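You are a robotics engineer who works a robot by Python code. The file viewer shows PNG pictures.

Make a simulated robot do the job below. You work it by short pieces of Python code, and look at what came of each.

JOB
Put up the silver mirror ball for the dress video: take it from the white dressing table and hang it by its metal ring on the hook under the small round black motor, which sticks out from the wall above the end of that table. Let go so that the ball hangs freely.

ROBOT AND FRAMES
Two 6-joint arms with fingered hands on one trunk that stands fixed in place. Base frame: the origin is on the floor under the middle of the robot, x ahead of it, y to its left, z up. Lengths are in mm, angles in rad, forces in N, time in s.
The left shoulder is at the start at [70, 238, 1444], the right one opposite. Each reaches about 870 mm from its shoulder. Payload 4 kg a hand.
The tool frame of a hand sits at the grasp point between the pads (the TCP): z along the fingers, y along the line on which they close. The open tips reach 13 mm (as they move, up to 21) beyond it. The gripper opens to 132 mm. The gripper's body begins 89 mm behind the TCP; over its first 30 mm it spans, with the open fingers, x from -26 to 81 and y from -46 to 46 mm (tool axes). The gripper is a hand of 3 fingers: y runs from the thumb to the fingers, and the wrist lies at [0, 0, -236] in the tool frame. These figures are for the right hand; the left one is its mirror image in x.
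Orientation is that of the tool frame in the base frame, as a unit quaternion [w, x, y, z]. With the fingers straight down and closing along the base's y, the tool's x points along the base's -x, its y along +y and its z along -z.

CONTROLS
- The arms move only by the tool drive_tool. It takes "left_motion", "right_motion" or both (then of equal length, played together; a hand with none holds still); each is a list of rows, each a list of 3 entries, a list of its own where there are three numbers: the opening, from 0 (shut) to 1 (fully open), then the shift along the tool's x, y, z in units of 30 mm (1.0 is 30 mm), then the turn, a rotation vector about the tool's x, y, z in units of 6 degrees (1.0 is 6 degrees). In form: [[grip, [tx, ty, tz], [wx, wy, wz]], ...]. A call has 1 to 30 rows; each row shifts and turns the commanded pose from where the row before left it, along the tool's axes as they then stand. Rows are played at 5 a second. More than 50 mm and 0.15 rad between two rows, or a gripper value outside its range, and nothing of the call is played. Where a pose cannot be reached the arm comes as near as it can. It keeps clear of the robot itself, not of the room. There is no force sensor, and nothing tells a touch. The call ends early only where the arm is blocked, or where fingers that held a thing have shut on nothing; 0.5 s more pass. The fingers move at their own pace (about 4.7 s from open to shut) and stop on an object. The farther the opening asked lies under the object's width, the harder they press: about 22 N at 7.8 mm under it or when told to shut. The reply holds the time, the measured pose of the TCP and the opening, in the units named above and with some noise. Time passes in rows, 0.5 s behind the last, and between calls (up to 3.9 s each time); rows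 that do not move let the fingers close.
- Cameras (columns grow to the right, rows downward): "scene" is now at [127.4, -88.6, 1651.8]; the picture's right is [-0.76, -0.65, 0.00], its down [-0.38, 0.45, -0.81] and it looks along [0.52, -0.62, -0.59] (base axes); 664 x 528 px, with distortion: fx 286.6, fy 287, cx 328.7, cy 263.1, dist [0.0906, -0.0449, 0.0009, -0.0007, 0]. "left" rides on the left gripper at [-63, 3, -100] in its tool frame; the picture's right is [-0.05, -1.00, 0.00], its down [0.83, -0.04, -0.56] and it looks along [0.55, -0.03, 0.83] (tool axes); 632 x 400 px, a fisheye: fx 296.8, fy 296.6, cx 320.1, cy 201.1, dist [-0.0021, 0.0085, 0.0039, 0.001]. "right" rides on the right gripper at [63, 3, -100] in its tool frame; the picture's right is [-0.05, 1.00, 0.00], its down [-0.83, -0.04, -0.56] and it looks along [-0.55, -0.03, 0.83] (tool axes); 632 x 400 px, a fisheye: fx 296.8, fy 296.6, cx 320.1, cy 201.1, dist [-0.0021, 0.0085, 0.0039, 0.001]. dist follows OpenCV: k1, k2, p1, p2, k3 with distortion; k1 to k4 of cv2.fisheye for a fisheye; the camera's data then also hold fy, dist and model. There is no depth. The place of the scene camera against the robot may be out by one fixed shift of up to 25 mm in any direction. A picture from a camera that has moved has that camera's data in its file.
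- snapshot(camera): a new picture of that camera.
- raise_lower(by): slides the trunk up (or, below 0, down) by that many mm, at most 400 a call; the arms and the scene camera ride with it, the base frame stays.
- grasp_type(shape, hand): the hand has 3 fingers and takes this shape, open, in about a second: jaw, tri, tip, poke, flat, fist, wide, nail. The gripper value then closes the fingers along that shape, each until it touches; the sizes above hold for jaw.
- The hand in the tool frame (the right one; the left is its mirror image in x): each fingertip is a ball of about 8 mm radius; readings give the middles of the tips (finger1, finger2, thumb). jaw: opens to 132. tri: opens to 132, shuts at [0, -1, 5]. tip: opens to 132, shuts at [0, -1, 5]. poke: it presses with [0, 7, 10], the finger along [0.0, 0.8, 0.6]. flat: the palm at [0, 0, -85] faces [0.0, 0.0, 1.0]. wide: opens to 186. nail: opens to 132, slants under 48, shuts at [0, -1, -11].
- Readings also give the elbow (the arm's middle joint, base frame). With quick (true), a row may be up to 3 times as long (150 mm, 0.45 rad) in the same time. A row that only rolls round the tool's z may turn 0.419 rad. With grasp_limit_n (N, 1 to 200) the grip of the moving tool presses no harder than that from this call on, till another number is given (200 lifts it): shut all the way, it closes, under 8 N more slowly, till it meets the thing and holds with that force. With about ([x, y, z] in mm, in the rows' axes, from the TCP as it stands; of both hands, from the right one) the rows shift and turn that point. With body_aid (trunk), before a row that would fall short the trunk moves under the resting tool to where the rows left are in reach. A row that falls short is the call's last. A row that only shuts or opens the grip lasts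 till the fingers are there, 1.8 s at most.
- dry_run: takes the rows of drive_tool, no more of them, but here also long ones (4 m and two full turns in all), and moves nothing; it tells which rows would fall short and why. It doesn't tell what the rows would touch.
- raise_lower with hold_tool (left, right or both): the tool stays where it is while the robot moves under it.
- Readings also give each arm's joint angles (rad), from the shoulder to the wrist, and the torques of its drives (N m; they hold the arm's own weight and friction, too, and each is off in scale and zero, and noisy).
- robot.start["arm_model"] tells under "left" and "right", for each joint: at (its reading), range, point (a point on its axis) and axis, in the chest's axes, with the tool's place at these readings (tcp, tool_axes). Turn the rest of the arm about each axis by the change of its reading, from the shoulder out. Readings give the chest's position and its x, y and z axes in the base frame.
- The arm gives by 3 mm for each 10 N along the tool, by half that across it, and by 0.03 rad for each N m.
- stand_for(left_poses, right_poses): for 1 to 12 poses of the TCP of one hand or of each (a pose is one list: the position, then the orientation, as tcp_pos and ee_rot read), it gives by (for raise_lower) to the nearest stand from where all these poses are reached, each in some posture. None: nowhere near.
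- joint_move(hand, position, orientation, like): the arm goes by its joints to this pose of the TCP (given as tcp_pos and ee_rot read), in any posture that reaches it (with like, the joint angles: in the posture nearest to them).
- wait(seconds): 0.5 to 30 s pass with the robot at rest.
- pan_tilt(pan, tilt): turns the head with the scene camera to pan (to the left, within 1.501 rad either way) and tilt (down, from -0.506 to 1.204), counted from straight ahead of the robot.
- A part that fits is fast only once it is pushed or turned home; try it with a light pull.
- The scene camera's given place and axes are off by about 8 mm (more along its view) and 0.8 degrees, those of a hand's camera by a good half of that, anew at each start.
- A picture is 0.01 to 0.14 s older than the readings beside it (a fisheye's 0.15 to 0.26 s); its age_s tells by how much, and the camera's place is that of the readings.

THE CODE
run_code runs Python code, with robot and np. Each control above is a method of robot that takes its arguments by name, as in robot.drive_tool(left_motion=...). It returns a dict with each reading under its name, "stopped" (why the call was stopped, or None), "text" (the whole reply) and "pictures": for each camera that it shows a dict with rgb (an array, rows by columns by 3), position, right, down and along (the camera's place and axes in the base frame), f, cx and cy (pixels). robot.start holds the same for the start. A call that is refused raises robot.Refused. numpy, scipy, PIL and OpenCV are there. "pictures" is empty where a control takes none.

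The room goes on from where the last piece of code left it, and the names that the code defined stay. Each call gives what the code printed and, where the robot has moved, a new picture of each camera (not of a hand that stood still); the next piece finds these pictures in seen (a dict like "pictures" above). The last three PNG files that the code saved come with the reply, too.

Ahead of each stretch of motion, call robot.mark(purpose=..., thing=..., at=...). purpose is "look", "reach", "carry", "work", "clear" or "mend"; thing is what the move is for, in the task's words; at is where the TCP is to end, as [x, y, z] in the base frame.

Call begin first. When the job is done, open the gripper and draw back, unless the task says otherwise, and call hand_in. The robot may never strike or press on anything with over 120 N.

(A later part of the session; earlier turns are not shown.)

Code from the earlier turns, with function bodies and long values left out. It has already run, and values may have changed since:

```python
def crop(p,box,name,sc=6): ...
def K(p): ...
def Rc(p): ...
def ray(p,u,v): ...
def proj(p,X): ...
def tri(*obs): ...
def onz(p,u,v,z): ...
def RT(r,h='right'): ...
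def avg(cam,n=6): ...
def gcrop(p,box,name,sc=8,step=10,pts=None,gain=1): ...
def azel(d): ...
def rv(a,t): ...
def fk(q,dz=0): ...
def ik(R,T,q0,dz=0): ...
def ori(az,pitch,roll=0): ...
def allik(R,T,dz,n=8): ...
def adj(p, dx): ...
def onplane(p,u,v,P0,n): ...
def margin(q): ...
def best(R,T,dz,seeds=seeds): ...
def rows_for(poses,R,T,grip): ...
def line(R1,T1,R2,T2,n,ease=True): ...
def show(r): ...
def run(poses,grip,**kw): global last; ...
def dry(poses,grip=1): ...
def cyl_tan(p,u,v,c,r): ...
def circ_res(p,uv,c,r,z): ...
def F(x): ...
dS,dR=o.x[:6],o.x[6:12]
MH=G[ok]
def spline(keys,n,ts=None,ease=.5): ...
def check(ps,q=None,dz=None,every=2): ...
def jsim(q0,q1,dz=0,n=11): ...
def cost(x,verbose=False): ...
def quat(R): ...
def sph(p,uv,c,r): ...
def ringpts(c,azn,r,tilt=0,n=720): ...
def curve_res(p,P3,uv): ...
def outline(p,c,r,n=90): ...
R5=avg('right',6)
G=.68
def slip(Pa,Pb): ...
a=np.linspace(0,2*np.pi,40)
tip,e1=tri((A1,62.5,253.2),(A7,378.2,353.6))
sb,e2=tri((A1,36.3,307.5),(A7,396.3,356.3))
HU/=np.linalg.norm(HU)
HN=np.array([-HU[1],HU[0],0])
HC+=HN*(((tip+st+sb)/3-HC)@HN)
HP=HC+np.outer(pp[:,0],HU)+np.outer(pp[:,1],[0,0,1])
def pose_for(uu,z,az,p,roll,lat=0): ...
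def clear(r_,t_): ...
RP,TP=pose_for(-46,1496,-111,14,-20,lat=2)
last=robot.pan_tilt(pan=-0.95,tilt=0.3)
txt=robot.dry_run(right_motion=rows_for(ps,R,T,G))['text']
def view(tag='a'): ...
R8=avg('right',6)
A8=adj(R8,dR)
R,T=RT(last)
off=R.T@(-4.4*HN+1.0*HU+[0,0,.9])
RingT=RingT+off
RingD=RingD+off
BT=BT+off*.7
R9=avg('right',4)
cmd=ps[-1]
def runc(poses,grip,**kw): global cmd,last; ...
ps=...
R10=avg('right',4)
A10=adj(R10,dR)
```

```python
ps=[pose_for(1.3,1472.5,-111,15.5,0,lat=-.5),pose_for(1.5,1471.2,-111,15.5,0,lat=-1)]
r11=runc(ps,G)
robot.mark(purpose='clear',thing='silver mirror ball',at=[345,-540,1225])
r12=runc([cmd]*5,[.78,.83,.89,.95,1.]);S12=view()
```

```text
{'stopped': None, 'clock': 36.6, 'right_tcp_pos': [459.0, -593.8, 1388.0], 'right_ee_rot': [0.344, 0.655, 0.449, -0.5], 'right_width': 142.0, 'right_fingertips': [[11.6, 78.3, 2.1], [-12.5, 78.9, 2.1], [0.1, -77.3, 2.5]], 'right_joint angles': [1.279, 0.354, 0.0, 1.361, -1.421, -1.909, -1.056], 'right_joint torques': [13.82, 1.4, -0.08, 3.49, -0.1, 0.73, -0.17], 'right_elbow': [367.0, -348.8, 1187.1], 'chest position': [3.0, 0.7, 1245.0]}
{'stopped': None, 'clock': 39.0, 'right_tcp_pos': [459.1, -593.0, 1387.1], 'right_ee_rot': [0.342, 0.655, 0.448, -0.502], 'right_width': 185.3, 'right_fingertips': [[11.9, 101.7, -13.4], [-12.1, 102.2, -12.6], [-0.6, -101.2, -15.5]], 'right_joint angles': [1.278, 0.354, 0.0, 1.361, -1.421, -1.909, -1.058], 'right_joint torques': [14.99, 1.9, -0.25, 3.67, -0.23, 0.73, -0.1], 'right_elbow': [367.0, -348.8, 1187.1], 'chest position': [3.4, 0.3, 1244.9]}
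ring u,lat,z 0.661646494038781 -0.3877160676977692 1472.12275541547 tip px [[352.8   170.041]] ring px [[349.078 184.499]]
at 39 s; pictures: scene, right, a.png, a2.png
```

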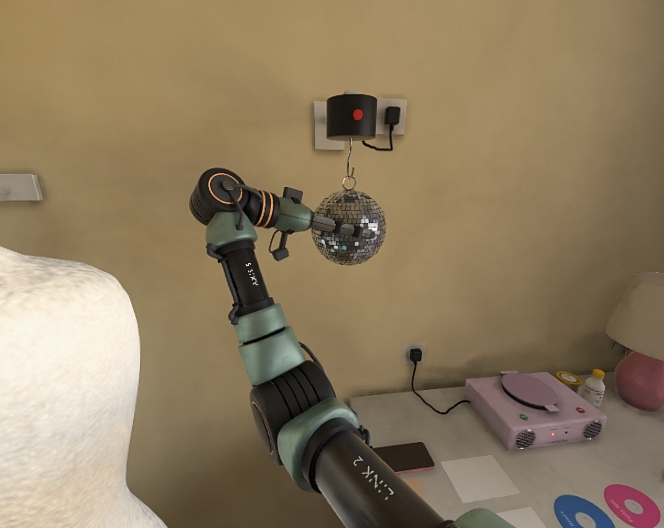

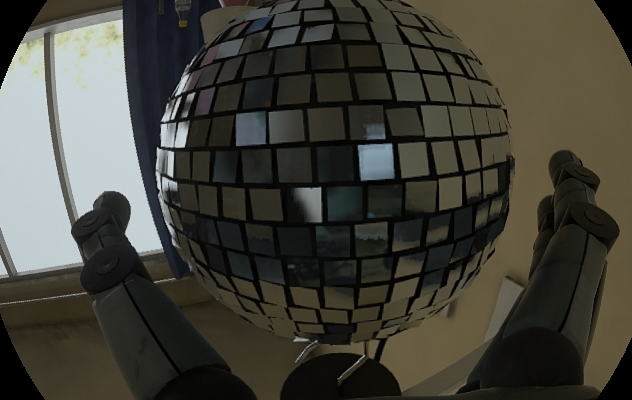

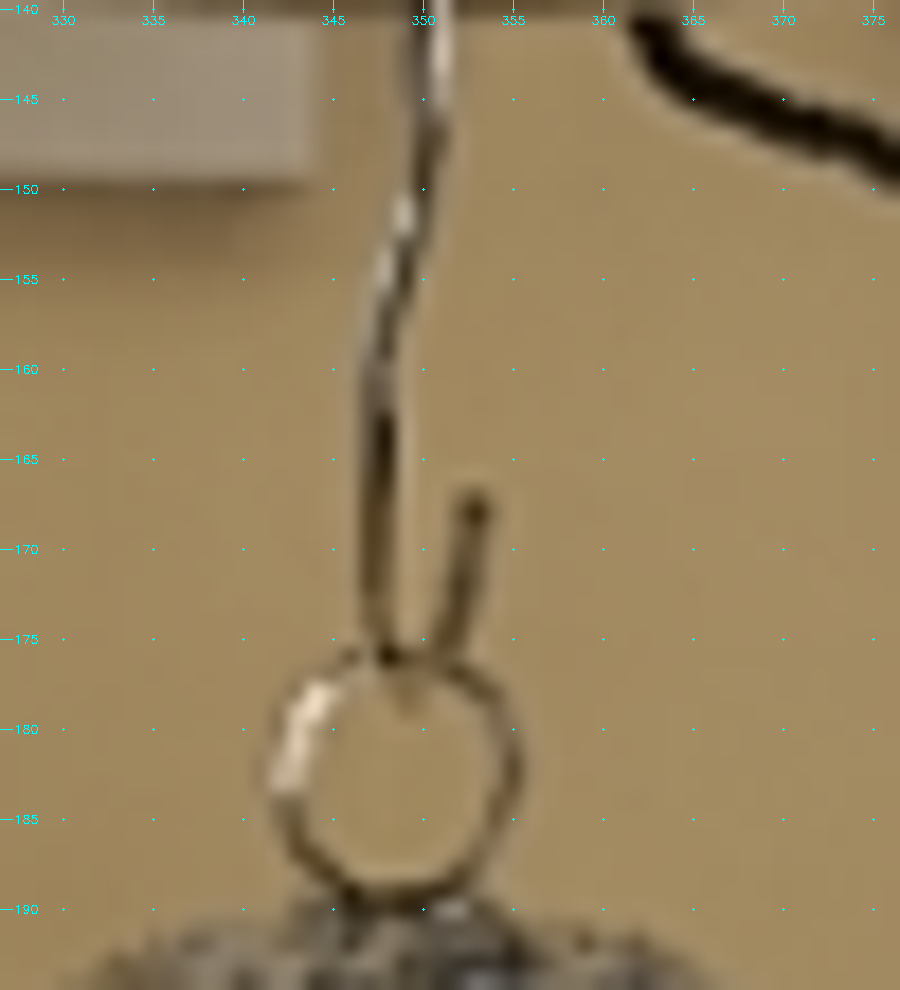

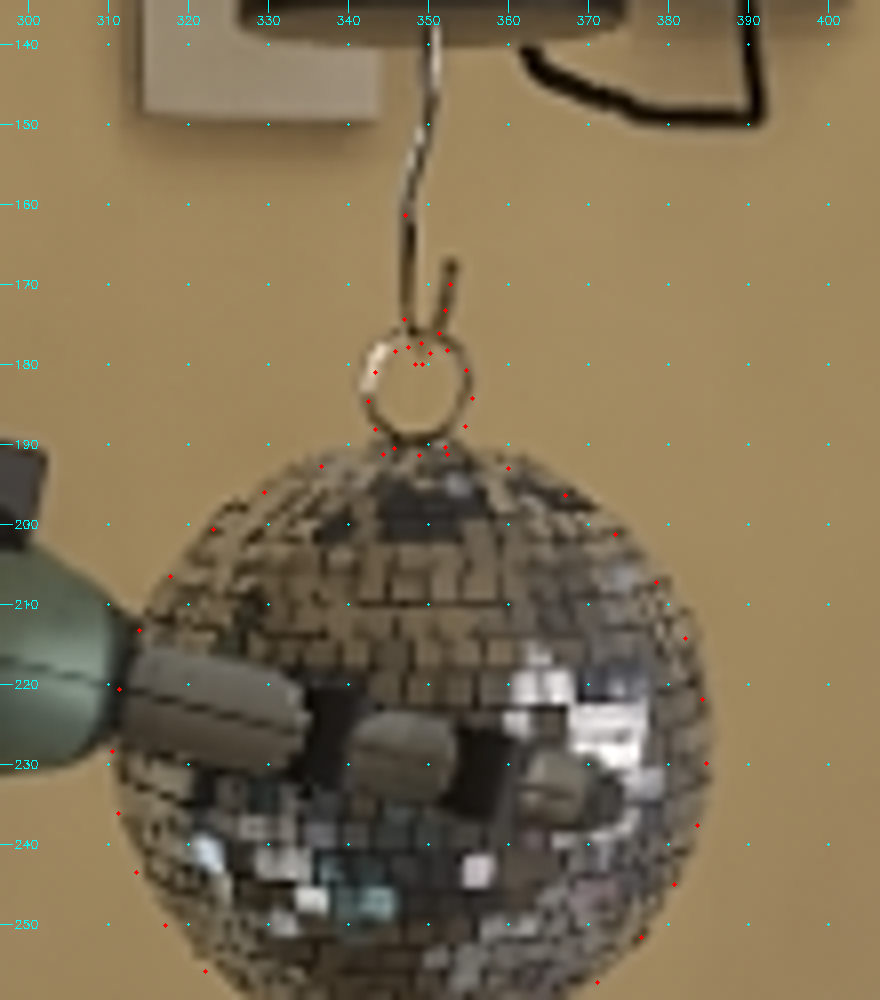

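```python
R,T=RT(last);BH=R@BT+T
ps=spline([[*T,-111,15.5,180],[452,-570,1325,-107,12,180],[405,-548,1262,-100,6,180],[335,-535,1215,-92,3,180]],14)
check(ps)
fp=np.array([[x,sg*y,z] for x in(-12,12) for sg in(1,-1) for y,z in((102,-13),(94,-37),(80,-49),(67,-61),(48,-77),(30,-92),(0,-95))]+[[75,0,-100],[-45,0,-125]])
cl=[round(np.linalg.norm(fp@r_.T+t_-BH,axis=1).min()-86) for r_,t_ in ps];print(cl)
wm=min(np.linalg.norm(MH-(t_-236*r_[:,2]),axis=1).min() for r_,t_ in ps);print(wm)
txt=robot.dry_run(right_motion=rows_for(ps,R,T,1))['text'];print(txt)
if txt.startswith('every row') and min(cl)>12 and wm>90:
    robot.mark(purpose='clear',thing='silver mirror ball',at=[335,-535,1215])
    r13=run(ps,1);S13=avg('scene',8);R13=avg('right',6)
    gcrop(S13,(295,85,415,275),'a.png',6,20);gcrop(R13,(330,200,632,400),'b.png',3,50,gain=1.5)
```

```text
0 [ 459. -590. 1379.] [ 1.25  0.35  0.    1.39 -1.41 -1.91 -1.05] e0.000 m0.10 dq0.03 elb [ 365. -347. 1178.] wr [ 540. -377. 1441.] man 143
2 [ 459. -582. 1357.] [ 1.16  0.34  0.    1.48 -1.4  -1.92 -1.06] e0.000 m0.09 dq0.05 elb [ 359. -345. 1151.] wr [ 535. -365. 1414.] man 133
4 [ 453. -571. 1327.] [ 1.02  0.34  0.    1.62 -1.39 -1.92 -1.06] e0.000 m0.09 dq0.08 elb [ 344. -345. 1114.] wr [ 521. -350. 1376.] man 120
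6 [ 433. -558. 1292.] [ 0.84  0.36  0.    1.82 -1.37 -1.91 -1.08] e0.000 m0.10 dq0.11 elb [ 313. -349. 1066.] wr [ 489. -332. 1329.] man 104
8 [ 403. -548. 1261.] [ 0.63  0.4   0.    2.04 -1.32 -1.92 -1.09] e0.000 m0.09 dq0.11 elb [ 269. -361. 1024.] wr [ 443. -316. 1285.] man 104
10 [ 371. -541. 1237.] [ 0.45  0.48  0.    2.23 -1.24 -1.97 -1.07] e0.000 m0.04 dq0.09 elb [ 221. -384. 1002.] wr [ 396. -306. 1254.] man 130
11 [ 357. -538. 1228.] [ 0.37  0.53  0.    2.31 -1.2  -2.01 -1.05] e0.003 m0.00 dq0.08 elb [ 198. -398.  997.] wr [ 375. -303. 1242.] man 140
12 [ 344. -536. 1221.] [ 0.3   0.53  0.    2.36 -1.21 -2.01 -1.03] e0.028 m0.00 dq0.07 elb [ 181. -400.  991.] wr [ 361. -297. 1230.] man 147
13 [ 335. -535. 1215.] [ 0.25  0.54  0.    2.4  -1.21 -2.01 -1.02] e0.046 m0.00 dq0.05 elb [ 168. -402.  986.] wr [ 350. -293. 1221.] man 154
[17, 18, 20, 23, 25, 29, 34, 41, 49, 58, 67, 76, 85, 92]
99.14932975477635
right hand would fall short: row 13, 14 (row 13: joint 5 at its end (1 is at the shoulder); short by 15.0 mm and 0.017 rad; another posture of the arm reaches the last pose; with body_aid the robot looks for a place from which the rows are in reach)
right fingertips at the last pose, as now bent (base frame): [[438.0, -526.0, 1204.0], [438.0, -527.0, 1228.0], [235.0, -517.0, 1215.0]]
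at 39 s; pictures: scene
```

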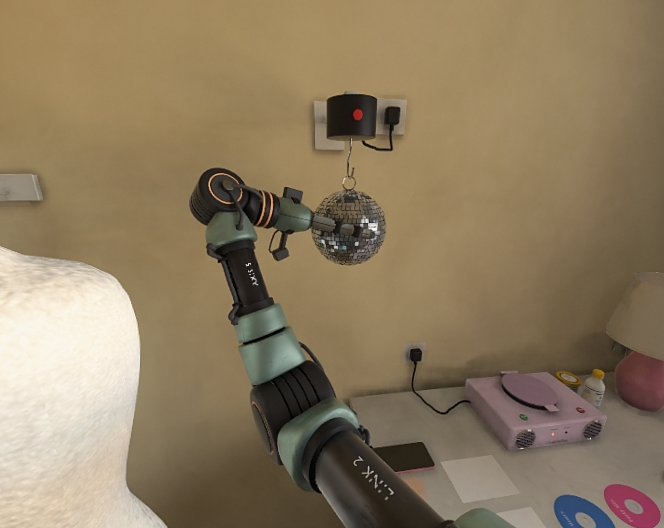

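```python
ps=spline([[*T,-111,15.5,180],[454,-572,1320,-106,11,180],[420,-554,1245,-97,4,180],[375,-545,1175,-87,-2,180]],14)
check(ps,every=3)
cl=[round(np.linalg.norm(fp@r_.T+t_-BH,axis=1).min()-86) for r_,t_ in ps];print(cl)
wm=min(np.linalg.norm(MH-(t_-236*r_[:,2]),axis=1).min() for r_,t_ in ps);print(wm)
txt=robot.dry_run(right_motion=rows_for(ps,R,T,1))['text'];print(txt)
if txt.startswith('every row') and min(cl)>12 and wm>90:
    robot.mark(purpose='clear',thing='silver mirror ball',at=[375,-545,1175])
    r13=run(ps,1);S13=avg('scene',8);R13=avg('right',6)
    gcrop(S13,(295,85,415,275),'a.png',6,20)
```

```text
0 [ 459. -590. 1379.] [ 1.24  0.35  0.    1.39 -1.41 -1.91 -1.05] e0.000 m0.10 dq0.03 elb [ 365. -347. 1177.] wr [ 539. -376. 1440.] man 142
3 [ 458. -578. 1339.] [ 1.08  0.35  0.    1.56 -1.39 -1.91 -1.06] e0.000 m0.10 dq0.07 elb [ 350. -346. 1128.] wr [ 528. -358. 1390.] man 127
6 [ 440. -562. 1283.] [ 0.79  0.37  0.    1.83 -1.33 -1.88 -1.05] e0.000 m0.12 dq0.11 elb [ 304. -352. 1056.] wr [ 488. -333. 1314.] man 103
9 [ 408. -551. 1225.] [ 0.45  0.44  0.    2.12 -1.23 -1.87 -0.96] e0.000 m0.14 dq0.11 elb [ 223. -375.  998.] wr [ 426. -315. 1234.] man 124
12 [ 381. -546. 1184.] [ 0.17  0.56  0.    2.28 -1.12 -1.89 -0.8 ] e0.000 m0.12 dq0.08 elb [ 145. -407.  982.] wr [ 374. -310. 1178.] man 150
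13 [ 375. -545. 1175.] [ 0.1   0.59  0.    2.31 -1.1  -1.89 -0.75] e0.000 m0.11 dq0.07 elb [ 127. -415.  983.] wr [ 363. -309. 1167.] man 150
[17, 18, 20, 24, 29, 36, 45, 57, 70, 84, 98, 110, 121, 130]
101.98058126943549
every row is in reach
right fingertips at the last pose, as now bent (base frame): [[477.0, -528.0, 1163.0], [477.0, -527.0, 1187.0], [274.0, -536.0, 1174.0]]
{'stopped': None, 'clock': 42.3, 'right_tcp_pos': [374.1, -546.7, 1173.9], 'right_ee_rot': [0.523, 0.478, 0.505, -0.493], 'right_width': 185.6, 'right_fingertips': [[11.9, 101.7, -13.4], [-12.1, 102.2, -12.6], [-0.6, -101.2, -15.5]], 'right_joint angles': [0.101, 0.604, 0.0, 2.318, -1.086, -1.904, -0.742], 'right_joint torques': [5.82, 7.33, 0.07, 3.94, -0.46, 0.7, -0.06], 'right_elbow': [126.0, -420.7, 987.4], 'chest position': [1.4, 0.2, 1244.6]}
at 42 s; pictures: scene, right, a.png
```

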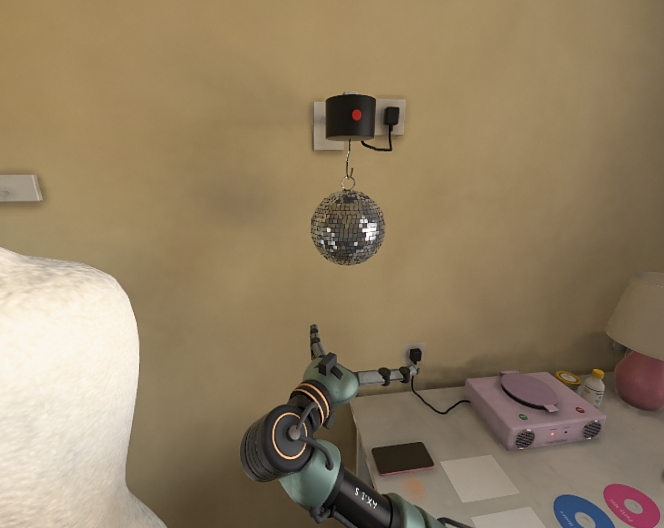

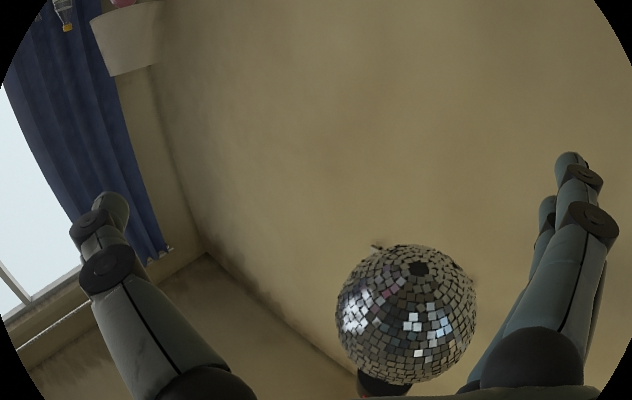

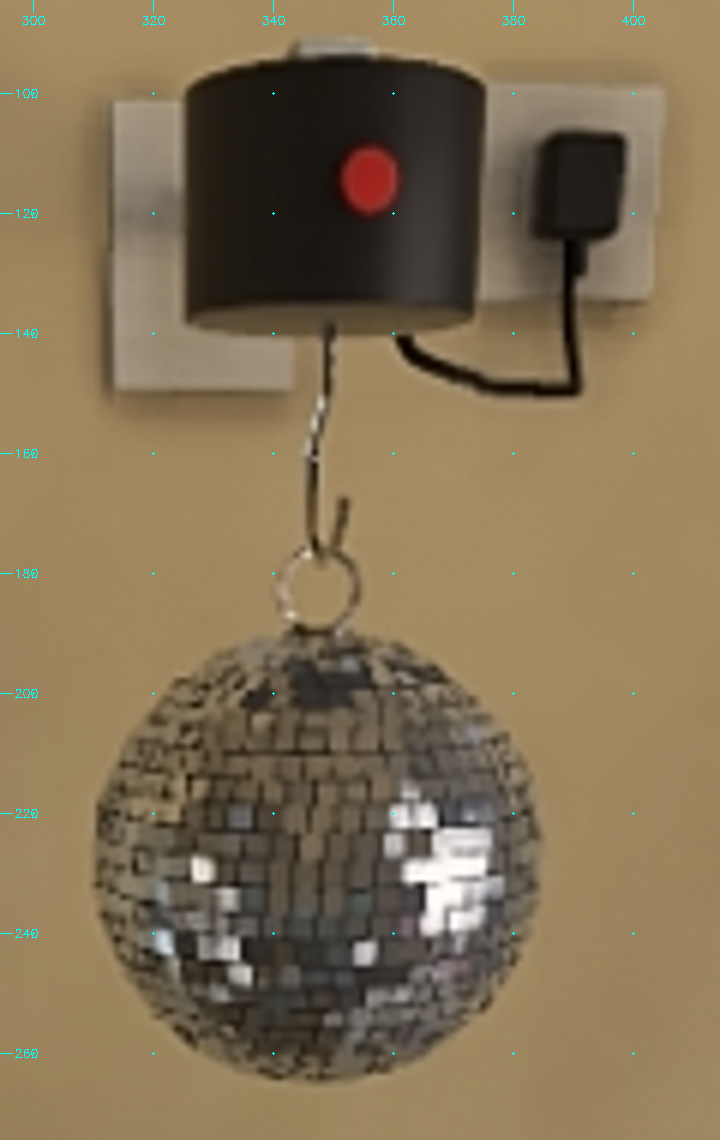

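Request:
hand_in()

```text
Handed in.
```

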